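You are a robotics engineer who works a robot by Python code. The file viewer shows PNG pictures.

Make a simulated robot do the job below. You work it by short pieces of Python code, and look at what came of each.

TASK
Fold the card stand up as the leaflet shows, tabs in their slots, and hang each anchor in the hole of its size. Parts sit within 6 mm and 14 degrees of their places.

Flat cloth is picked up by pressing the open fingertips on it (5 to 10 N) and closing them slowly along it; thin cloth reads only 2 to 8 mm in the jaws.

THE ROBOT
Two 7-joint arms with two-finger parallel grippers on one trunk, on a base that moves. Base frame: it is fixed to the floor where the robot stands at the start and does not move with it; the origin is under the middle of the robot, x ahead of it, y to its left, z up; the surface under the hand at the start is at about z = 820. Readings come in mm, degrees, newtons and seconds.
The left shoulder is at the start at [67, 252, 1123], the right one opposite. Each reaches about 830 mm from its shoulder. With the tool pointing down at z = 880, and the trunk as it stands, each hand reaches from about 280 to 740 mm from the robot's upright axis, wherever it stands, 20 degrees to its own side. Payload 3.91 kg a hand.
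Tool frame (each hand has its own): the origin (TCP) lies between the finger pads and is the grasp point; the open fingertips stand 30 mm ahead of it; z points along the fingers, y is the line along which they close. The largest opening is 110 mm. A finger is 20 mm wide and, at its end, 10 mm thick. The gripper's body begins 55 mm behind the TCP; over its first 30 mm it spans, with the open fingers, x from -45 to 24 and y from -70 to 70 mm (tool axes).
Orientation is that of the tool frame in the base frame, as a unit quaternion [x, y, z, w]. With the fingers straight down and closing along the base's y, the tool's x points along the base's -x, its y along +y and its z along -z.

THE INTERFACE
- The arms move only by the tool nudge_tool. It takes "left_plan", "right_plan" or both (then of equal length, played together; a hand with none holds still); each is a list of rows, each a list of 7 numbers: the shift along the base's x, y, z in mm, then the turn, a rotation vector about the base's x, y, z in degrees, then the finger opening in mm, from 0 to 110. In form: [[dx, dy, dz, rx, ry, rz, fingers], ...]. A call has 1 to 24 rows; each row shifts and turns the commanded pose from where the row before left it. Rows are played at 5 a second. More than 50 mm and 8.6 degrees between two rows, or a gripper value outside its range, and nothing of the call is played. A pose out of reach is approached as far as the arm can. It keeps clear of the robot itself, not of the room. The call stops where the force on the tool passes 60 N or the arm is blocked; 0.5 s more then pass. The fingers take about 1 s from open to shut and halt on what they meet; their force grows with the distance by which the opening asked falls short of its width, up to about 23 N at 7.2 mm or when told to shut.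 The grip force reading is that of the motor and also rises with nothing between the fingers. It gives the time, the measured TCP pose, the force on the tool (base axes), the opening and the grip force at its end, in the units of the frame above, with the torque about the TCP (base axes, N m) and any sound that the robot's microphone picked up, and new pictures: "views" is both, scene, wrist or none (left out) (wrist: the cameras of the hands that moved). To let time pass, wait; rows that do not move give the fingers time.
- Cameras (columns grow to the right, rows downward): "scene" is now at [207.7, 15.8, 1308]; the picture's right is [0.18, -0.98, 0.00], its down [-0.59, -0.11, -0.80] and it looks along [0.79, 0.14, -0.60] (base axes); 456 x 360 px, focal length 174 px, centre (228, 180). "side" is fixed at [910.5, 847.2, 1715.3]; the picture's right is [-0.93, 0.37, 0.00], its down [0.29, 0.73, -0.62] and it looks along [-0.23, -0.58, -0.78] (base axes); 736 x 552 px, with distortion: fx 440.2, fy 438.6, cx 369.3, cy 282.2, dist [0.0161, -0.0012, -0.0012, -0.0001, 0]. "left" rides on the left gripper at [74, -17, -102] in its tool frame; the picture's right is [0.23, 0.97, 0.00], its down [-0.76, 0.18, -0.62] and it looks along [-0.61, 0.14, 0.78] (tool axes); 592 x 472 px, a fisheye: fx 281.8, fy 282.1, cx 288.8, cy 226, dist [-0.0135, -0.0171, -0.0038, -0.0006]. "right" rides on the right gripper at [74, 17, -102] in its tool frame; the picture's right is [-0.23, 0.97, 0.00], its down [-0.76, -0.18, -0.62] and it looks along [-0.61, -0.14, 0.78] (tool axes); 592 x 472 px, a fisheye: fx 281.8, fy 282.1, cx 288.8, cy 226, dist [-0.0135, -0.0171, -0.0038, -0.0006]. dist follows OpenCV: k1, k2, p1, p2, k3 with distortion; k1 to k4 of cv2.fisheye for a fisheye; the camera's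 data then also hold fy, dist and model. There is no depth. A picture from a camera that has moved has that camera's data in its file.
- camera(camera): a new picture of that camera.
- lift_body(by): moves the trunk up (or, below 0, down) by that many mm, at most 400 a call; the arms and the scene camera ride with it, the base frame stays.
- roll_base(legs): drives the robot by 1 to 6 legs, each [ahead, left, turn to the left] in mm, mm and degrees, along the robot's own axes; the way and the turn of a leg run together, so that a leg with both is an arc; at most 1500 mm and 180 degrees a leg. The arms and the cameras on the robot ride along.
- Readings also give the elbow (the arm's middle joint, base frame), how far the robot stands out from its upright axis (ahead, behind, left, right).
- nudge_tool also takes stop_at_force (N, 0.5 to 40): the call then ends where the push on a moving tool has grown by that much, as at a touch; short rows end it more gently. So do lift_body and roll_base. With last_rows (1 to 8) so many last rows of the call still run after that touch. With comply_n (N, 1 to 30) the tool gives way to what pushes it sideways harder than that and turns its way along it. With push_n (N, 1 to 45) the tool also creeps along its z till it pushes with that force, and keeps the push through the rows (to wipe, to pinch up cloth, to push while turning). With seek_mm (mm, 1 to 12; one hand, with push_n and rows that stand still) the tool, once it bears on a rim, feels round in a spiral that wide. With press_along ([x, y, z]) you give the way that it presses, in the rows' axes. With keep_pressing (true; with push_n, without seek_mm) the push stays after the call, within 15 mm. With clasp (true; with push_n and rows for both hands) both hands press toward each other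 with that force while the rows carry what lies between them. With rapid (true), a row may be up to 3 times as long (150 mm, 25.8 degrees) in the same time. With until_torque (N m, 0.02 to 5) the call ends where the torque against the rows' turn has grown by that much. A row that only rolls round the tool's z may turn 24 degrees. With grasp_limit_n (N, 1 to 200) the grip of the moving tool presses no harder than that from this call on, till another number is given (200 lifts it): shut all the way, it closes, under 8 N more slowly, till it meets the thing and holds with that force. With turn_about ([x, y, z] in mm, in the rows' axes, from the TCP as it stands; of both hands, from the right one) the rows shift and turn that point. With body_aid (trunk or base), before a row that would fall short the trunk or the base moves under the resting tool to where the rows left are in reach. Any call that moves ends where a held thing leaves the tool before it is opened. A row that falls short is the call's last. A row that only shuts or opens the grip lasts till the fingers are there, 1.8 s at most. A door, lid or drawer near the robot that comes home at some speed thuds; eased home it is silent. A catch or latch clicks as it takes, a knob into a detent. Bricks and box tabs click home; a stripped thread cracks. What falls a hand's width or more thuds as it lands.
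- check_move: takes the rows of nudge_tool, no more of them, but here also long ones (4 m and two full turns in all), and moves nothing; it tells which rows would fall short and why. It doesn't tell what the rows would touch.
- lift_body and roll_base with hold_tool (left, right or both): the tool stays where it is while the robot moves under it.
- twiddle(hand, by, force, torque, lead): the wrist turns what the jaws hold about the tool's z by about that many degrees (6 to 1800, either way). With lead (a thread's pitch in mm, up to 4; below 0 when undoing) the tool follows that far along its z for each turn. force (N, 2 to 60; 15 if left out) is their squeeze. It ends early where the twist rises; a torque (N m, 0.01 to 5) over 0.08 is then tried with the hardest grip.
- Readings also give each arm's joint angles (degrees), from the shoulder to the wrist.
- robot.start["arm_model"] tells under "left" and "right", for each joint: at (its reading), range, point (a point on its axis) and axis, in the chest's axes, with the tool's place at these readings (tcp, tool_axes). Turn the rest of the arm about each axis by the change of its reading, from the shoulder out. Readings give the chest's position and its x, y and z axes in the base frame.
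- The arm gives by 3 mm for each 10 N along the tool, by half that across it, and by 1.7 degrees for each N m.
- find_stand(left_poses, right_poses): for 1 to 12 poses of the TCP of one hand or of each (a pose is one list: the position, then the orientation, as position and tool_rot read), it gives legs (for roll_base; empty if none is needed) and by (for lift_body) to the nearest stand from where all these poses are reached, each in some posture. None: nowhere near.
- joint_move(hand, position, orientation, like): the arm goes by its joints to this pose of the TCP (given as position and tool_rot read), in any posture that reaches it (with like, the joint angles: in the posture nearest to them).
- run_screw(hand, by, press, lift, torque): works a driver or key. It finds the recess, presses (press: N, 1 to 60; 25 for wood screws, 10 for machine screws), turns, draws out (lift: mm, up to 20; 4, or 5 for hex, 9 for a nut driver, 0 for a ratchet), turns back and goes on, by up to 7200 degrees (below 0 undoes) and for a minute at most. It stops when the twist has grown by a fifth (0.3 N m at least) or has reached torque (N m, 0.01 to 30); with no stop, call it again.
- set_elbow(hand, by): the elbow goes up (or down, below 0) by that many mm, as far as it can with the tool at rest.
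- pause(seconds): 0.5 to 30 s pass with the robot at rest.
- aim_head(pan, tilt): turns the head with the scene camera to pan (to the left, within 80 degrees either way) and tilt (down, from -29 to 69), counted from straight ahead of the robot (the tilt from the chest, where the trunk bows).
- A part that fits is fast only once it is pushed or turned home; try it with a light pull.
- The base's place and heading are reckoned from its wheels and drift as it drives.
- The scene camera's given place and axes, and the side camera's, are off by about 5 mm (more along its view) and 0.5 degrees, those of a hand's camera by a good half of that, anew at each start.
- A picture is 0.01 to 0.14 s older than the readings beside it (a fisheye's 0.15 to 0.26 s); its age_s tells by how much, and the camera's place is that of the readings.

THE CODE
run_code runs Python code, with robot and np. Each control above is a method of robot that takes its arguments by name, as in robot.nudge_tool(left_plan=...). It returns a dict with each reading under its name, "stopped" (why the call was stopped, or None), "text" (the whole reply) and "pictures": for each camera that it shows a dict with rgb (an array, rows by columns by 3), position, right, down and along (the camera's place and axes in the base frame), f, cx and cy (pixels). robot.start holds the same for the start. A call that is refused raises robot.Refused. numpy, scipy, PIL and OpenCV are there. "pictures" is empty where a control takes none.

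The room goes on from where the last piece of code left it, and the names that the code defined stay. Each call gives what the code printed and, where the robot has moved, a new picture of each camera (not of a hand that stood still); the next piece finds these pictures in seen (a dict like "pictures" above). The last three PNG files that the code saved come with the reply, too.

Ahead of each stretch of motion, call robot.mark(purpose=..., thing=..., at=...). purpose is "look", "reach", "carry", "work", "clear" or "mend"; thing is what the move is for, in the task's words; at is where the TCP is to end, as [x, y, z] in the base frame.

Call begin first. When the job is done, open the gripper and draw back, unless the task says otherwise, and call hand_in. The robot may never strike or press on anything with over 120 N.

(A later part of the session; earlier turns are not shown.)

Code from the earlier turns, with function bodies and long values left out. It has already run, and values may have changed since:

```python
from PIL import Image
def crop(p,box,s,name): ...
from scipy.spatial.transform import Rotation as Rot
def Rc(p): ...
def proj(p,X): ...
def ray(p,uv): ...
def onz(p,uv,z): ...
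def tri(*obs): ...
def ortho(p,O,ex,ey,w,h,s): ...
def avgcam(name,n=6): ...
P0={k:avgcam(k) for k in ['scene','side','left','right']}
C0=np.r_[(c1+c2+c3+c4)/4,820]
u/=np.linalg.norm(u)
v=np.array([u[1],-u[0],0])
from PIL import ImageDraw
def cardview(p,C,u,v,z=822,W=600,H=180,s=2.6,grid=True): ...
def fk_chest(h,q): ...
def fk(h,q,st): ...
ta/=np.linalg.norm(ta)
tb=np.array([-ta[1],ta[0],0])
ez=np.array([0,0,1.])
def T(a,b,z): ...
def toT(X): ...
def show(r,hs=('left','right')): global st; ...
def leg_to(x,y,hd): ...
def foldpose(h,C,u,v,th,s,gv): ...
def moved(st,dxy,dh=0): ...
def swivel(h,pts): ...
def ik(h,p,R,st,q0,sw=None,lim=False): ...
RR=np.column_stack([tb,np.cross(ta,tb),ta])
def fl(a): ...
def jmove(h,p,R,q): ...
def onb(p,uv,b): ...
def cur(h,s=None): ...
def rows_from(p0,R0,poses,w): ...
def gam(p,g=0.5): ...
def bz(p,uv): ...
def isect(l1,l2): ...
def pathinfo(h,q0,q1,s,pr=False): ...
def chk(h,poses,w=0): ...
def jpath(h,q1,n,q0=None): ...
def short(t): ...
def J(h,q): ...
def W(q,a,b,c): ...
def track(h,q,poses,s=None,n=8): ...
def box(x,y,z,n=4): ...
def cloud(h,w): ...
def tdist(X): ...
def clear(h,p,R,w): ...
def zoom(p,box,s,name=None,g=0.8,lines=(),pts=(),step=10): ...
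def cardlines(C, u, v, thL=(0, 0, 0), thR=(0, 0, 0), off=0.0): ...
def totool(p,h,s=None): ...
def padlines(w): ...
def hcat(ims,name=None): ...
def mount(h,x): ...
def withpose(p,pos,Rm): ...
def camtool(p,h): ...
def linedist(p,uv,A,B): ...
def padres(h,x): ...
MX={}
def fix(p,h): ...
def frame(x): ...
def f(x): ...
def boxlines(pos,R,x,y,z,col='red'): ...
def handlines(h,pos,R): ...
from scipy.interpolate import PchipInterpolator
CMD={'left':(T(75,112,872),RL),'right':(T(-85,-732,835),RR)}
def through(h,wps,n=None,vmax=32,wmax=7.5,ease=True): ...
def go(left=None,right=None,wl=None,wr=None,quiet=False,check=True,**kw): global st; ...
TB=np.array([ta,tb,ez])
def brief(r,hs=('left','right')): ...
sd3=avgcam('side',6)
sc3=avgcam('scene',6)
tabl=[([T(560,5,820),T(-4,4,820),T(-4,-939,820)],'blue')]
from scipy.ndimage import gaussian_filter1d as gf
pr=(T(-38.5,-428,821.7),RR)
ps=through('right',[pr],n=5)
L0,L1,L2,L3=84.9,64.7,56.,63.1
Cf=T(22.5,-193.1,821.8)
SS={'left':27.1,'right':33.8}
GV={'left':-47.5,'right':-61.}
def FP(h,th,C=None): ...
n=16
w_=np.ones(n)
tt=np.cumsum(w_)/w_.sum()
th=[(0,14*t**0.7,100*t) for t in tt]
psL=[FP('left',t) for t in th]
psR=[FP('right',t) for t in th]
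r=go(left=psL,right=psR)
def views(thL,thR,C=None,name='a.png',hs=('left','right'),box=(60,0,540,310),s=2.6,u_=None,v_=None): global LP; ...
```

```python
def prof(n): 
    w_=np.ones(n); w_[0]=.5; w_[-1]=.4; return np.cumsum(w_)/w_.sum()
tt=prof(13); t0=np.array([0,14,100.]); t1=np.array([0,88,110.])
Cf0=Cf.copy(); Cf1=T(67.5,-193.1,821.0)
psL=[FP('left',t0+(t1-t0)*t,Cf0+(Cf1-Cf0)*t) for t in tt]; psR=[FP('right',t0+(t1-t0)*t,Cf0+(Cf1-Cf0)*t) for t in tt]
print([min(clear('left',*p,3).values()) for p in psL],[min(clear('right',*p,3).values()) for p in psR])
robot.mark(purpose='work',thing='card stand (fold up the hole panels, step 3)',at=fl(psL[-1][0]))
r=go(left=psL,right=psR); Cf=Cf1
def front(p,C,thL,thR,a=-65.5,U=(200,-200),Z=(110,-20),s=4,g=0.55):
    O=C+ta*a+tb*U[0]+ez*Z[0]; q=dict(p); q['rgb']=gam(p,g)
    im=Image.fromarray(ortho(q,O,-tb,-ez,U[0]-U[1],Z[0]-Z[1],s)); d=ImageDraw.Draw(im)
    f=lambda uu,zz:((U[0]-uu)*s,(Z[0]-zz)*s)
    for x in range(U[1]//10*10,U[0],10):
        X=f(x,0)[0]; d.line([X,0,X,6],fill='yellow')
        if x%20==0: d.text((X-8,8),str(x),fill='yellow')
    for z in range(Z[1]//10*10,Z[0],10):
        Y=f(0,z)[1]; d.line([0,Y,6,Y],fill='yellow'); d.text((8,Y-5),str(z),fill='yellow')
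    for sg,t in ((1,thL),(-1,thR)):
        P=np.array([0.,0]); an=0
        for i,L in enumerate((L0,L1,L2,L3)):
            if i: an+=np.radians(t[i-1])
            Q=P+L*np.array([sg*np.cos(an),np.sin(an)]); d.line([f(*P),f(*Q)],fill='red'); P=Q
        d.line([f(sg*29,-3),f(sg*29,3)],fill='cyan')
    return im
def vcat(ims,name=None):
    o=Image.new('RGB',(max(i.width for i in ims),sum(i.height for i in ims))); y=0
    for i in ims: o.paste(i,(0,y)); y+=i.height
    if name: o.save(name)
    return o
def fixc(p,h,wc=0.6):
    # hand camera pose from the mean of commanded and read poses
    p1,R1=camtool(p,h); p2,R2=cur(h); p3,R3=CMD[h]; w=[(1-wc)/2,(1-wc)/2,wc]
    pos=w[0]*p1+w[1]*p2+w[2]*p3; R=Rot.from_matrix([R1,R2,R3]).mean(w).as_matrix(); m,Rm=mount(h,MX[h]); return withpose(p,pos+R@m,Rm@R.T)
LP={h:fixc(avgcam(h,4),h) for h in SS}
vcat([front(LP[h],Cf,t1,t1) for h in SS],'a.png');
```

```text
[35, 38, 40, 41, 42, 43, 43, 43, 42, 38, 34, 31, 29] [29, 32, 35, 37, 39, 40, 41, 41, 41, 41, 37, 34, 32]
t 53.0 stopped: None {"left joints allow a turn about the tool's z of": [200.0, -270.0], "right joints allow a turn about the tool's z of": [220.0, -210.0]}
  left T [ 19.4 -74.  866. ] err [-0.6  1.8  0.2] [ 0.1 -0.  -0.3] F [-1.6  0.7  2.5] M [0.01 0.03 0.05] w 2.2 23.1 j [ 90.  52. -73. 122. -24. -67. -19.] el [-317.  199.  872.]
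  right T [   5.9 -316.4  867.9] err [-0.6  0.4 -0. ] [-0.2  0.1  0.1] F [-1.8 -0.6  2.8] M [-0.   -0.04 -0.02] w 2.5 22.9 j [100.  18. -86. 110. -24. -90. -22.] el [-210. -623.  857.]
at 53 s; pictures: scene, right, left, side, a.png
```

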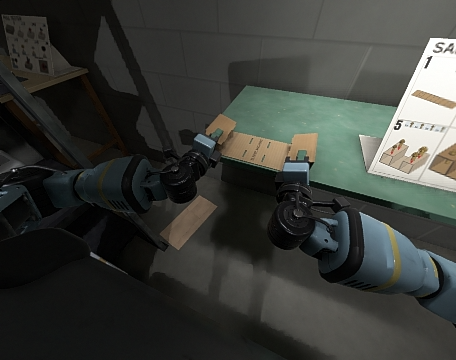

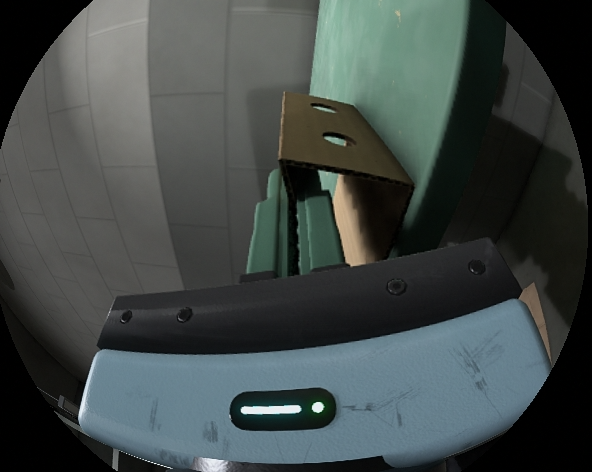

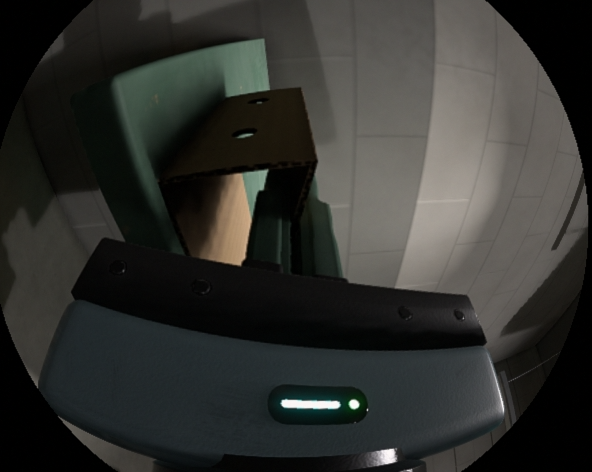

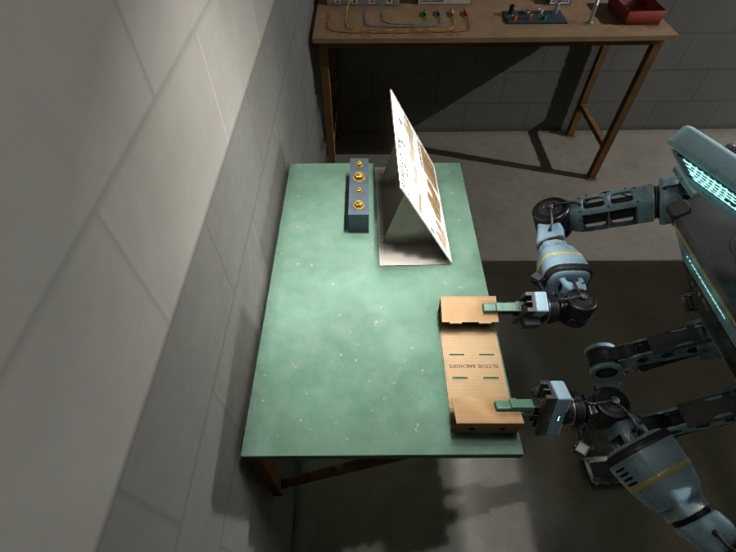

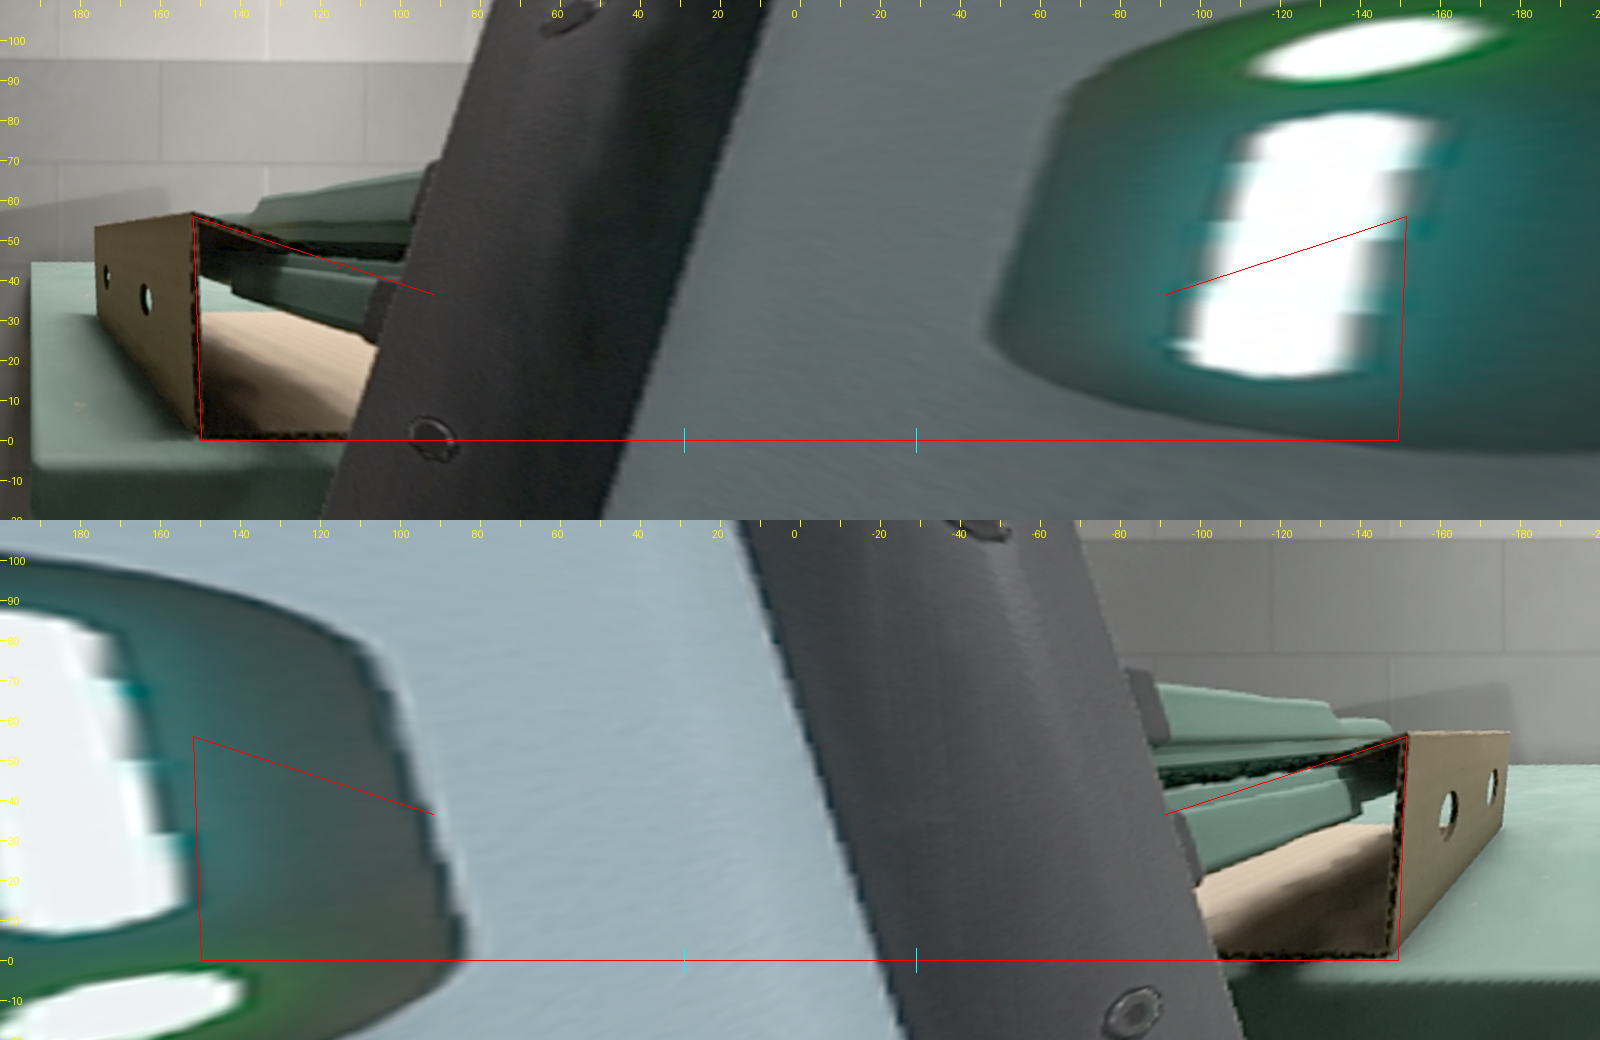

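```python
Cf=T(67.5,-192.2,821.9)
def tabtip(th):
    a=np.radians(np.cumsum(th)); L=np.array([L1,L2,L3+3]); return np.array([L0+L@np.cos(a),L@np.sin(a)])
def thpath(keys,ns):
    t=np.r_[0,np.cumsum(ns)]; return PchipInterpolator(t,np.array(keys,float))(np.arange(1,t[-1]+1))
TH=thpath([(0,88,110),(4,88,110),(60,80,106),(98,72,102),(90,81,99)],[1,7,7,3])
print([tabtip(t).round(1).tolist() for t in TH]); print(np.diff(TH.sum(1)))
psL=[FP('left',t) for t in TH]
print([min(clear('left',*p,3).values()) for p in psL])
from scipy.spatial.distance import cdist
def hands(pl,pr,wl=3,wr=3):
    A=np.vstack(list(cloud('left',wl).values()))@pl[1].T+pl[0]; B=np.vstack(list(cloud('right',wr).values()))@pr[1].T+pr[0]; return round(cdist(A,B).min())
print([hands(p,CMD['right']) for p in psL])
robot.mark(purpose='work',thing='card stand (fold the left wall over, step 4)',at=fl(psL[-1][0]))
r=go(left=psL); brief(r,['right'])
LP={h:fixc(avgcam(h,4),h) for h in SS}
vcat([front(LP[h],Cf,TH[-1],t1) for h in SS],'a.png')
zoom(LP['left'],(120,40,480,300),4,'b.png',lines=cardlines(Cf,tb,ta,TH[-1],t1,off=1.5),step=20,g=0.6);
```

```text
[[86.2, 35.7], [82.6, 36.2], [77.8, 36.9], [72.0, 37.4], [65.6, 37.2], [59.0, 36.1], [52.8, 34.1], [47.5, 31.6], [42.6, 28.6], [37.8, 24.8], [33.3, 20.4], [29.5, 15.9], [26.5, 11.8], [24.4, 8.9], [23.1, 7.7], [23.6, 7.4], [26.1, 7.1], [29.6, 7.4]]
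[ 5.47  6.33  6.84  6.99  6.79  6.24  5.33  5.03  5.29  5.13  4.55  3.56  2.14  0.3  -0.41 -0.36 -1.23]
[29, 29, 29, 29, 29, 29, 29, 30, 30, 30, 29, 29, 29, 29, 29, 29, 29, 29]
[99, 92, 84, 76, 70, 66, 61, 57, 53, 47, 43, 38, 32, 28, 26, 27, 30, 35]
t 57.0 stopped: None {"left joints allow a turn about the tool's z of": [130.0, -300.0], 'heard': 'click, click'}
  left T [  20.9 -163.8  860.1] err [ 0.9 -1.2  0.7] [-0.7 -0.1 -0.2] F [-0.2 -1.8  3.3] M [-0.48 -0.07 -0.01] w 2.8 22.6 j [107.  38. -94. 118. -22. -81. -83.] el [-243.  138.  906.]
t 57.0 stopped: None {"left joints allow a turn about the tool's z of": [130.0, -300.0], 'heard': 'click, click'}
  right T [   6.3 -316.6  868. ] err [-0.2  0.2  0.1] [-0.2  0.  -0.1] F [0.7 0.1 3.1] M [ 0.03 -0.08 -0.11] w 2.5 23.4 j [100.  18. -86. 109. -24. -90. -22.] el [-210. -623.  857.]
at 57 s; pictures: scene, left, side, a.png, b.png
```

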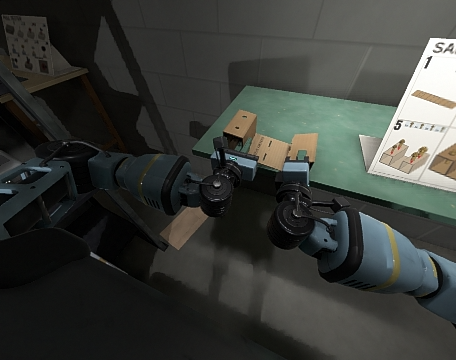

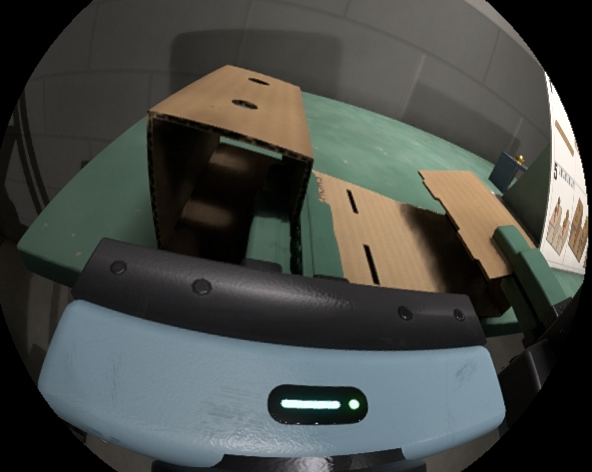

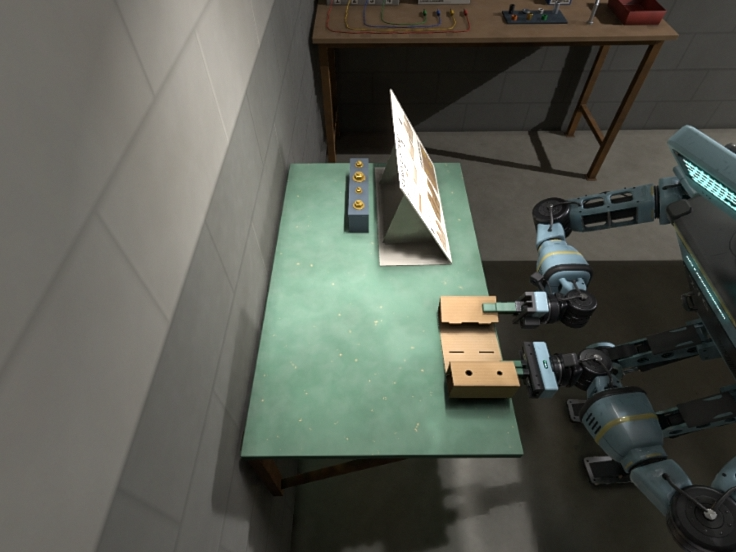

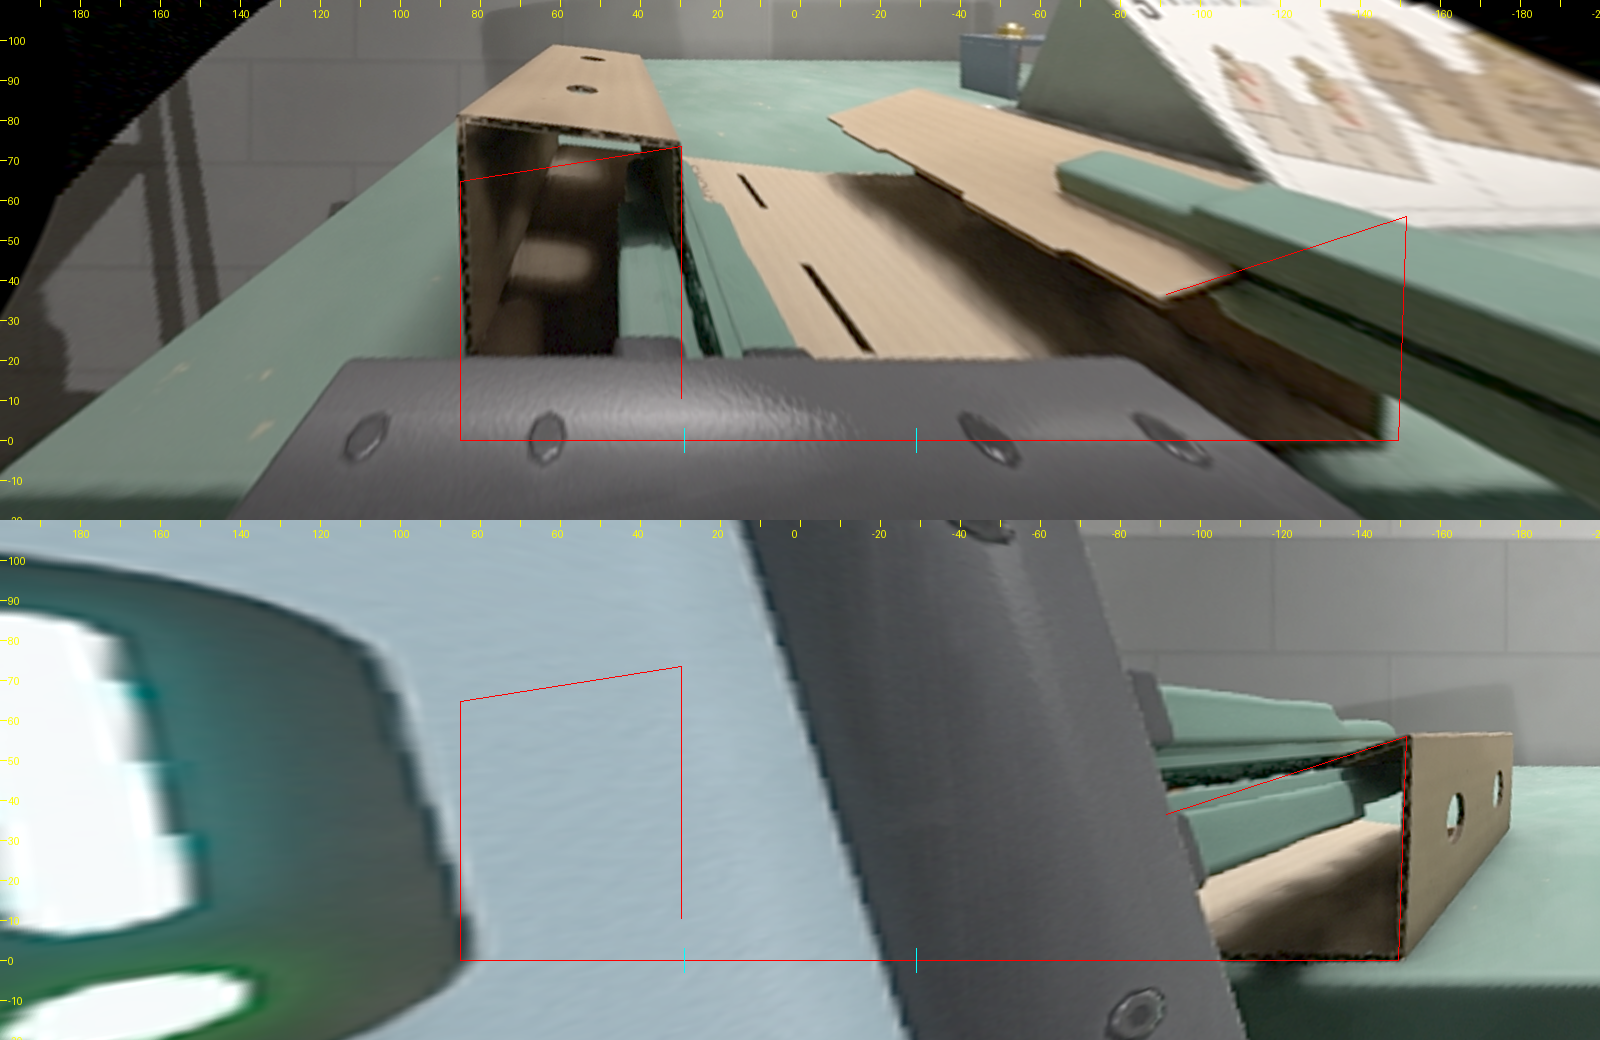

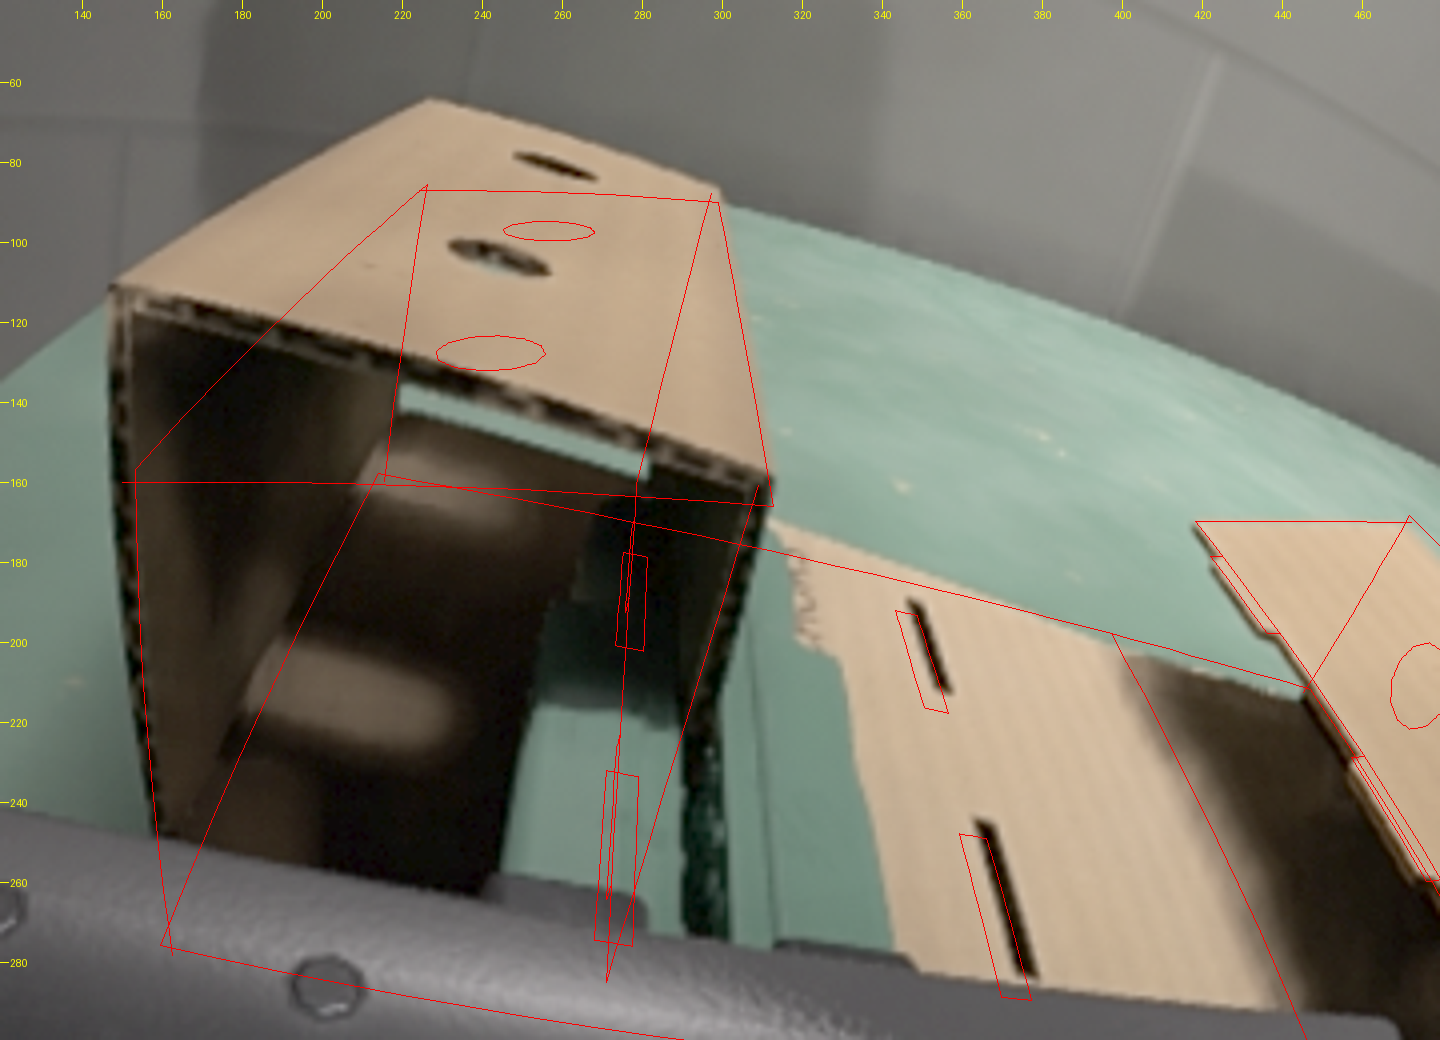

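```python
pf=FP('left',(90,90,90),Cf-ez*0.6-tb*0.6)
robot.mark(purpose='work',thing='card stand (press the left tabs into their slots)',at=fl(pf[0]))
r=go(left=through('left',[pf],n=4)); brief(r,['right'])
LP={h:fixc(avgcam(h,4),h) for h in SS}
vcat([front(LP[h],Cf,(90,90,90),t1) for h in SS],'a.png')
zoom(LP['left'],(120,40,480,300),4,'b.png',lines=cardlines(Cf,tb,ta,(90,90,90),t1,off=1.5),step=20,g=0.6);
```

```text
t 58.2 stopped: None {"left joints allow a turn about the tool's z of": [130.0, -300.0]}
  left T [  20.3 -161.   851.7] err [0.3 2.9 1.7] [-0.8 -0.1 -0.3] F [-1.6  4.3  6. ] M [-0.51  0.01 -0.13] w 4.1 23.1 j [106.  38. -94. 118. -23. -81. -82.] el [-240.  135.  900.]
t 58.2 stopped: None {"left joints allow a turn about the tool's z of": [130.0, -300.0]}
  right T [   6.3 -316.1  868.1] err [-0.2  0.6  0.2] [-0.2  0.  -0.1] F [ 1.4 -1.5  3.3] M [-0.   -0.04 -0.17] w 2.5 22.9 j [100.  18. -86. 109. -24. -90. -22.] el [-210. -623.  857.]
at 58 s; pictures: scene, left, side, a.png, b.png
```

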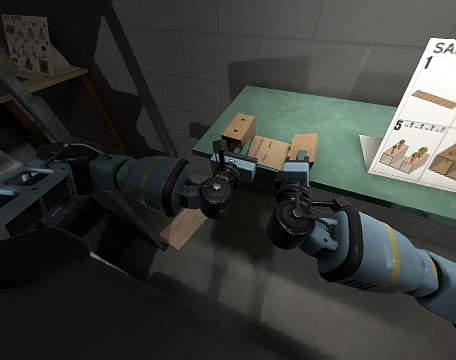

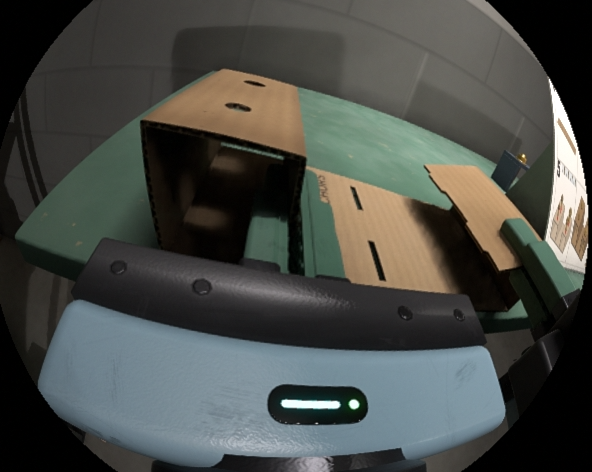

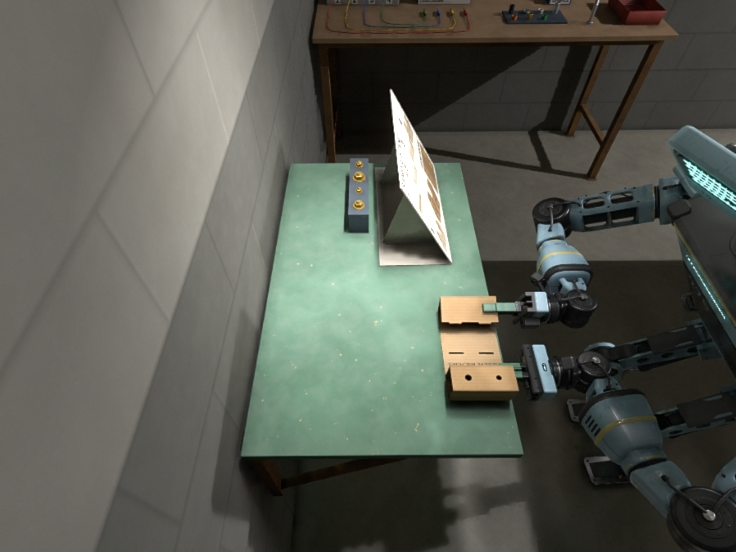

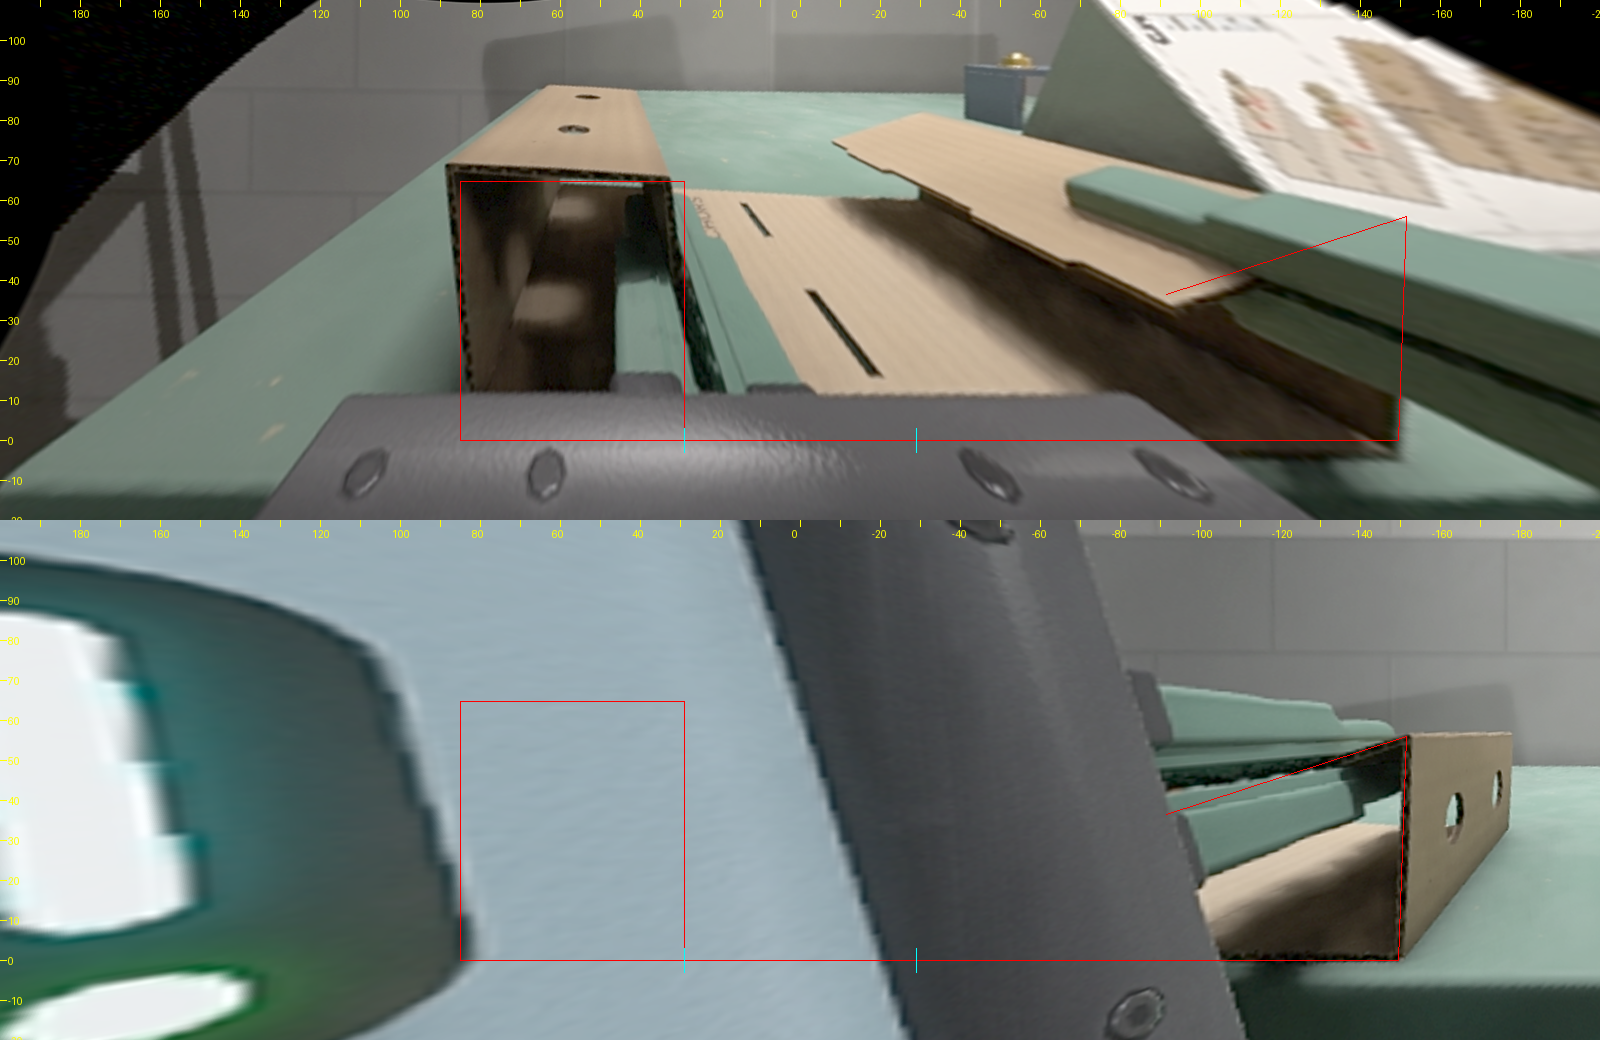

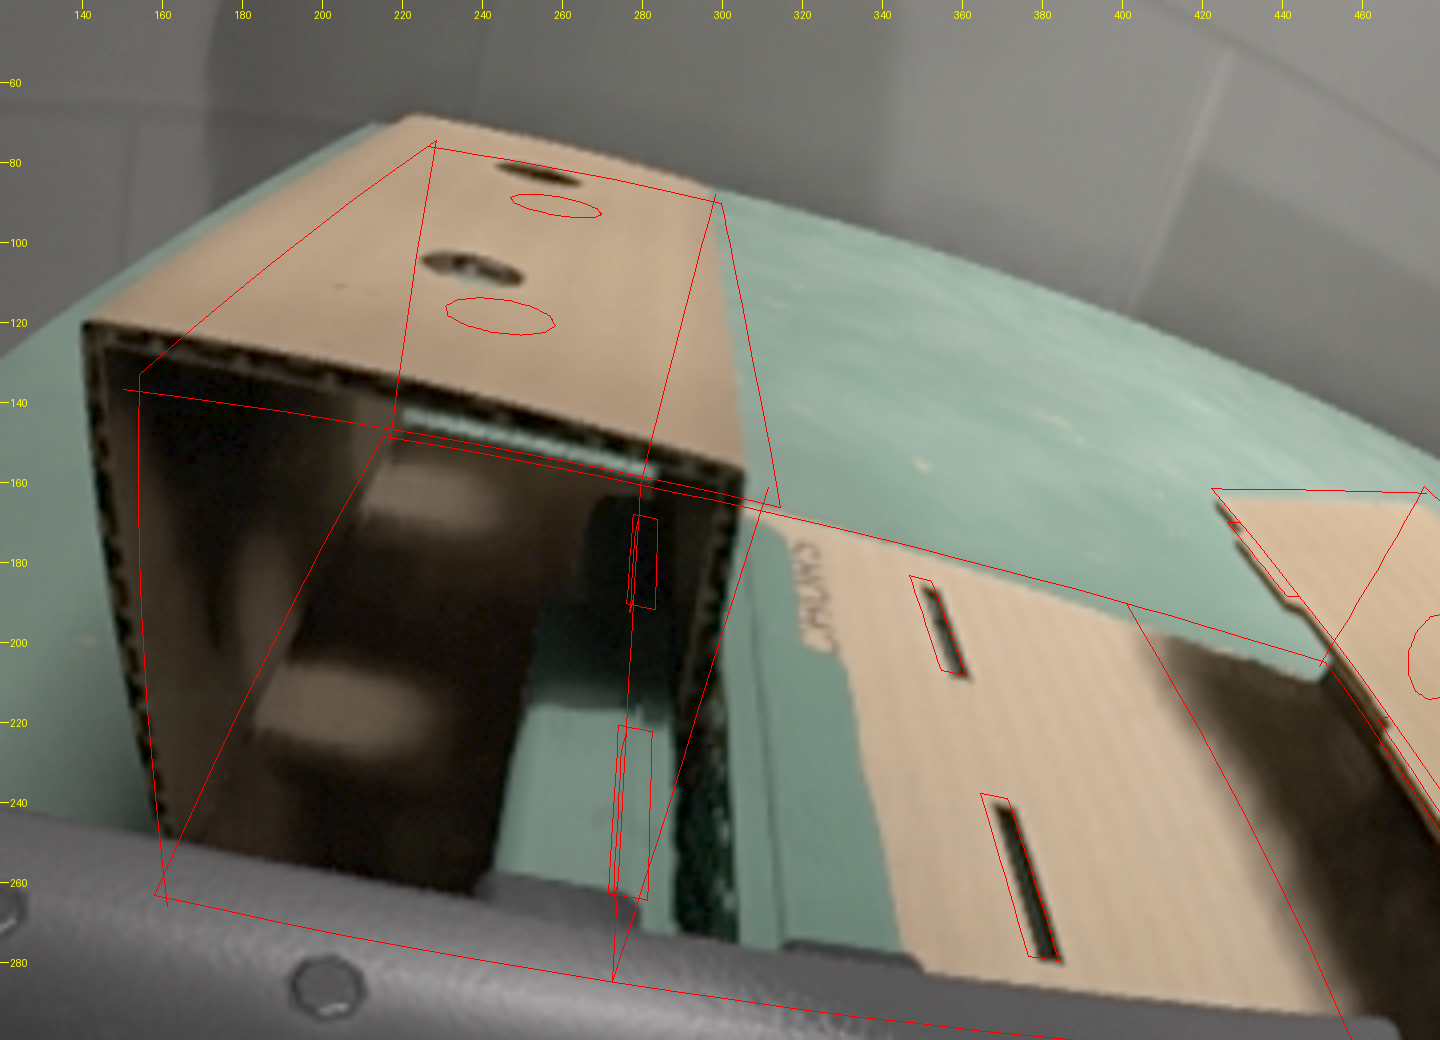

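```python
LPa=fixc(avgcam('left',10),'left'); sd4=avgcam('side',8); sc4=avgcam('scene',8)
zoom(LPa,(130,55,330,275),6.5,'a.png',g=0.45)
zoom(LPa,(300,150,540,330),6,'b.png',g=0.6)
cl=cardlines(Cf,tb,ta,(90,90,90),t1,off=-1.5)
hcat([zoom(sd4,(430,285,530,415),8,g=0.8),zoom(sc4,(215,100,325,185),8,g=0.7)],'c.png');
```

```text
at 58 s; pictures: a.png, b.png, c.png
```

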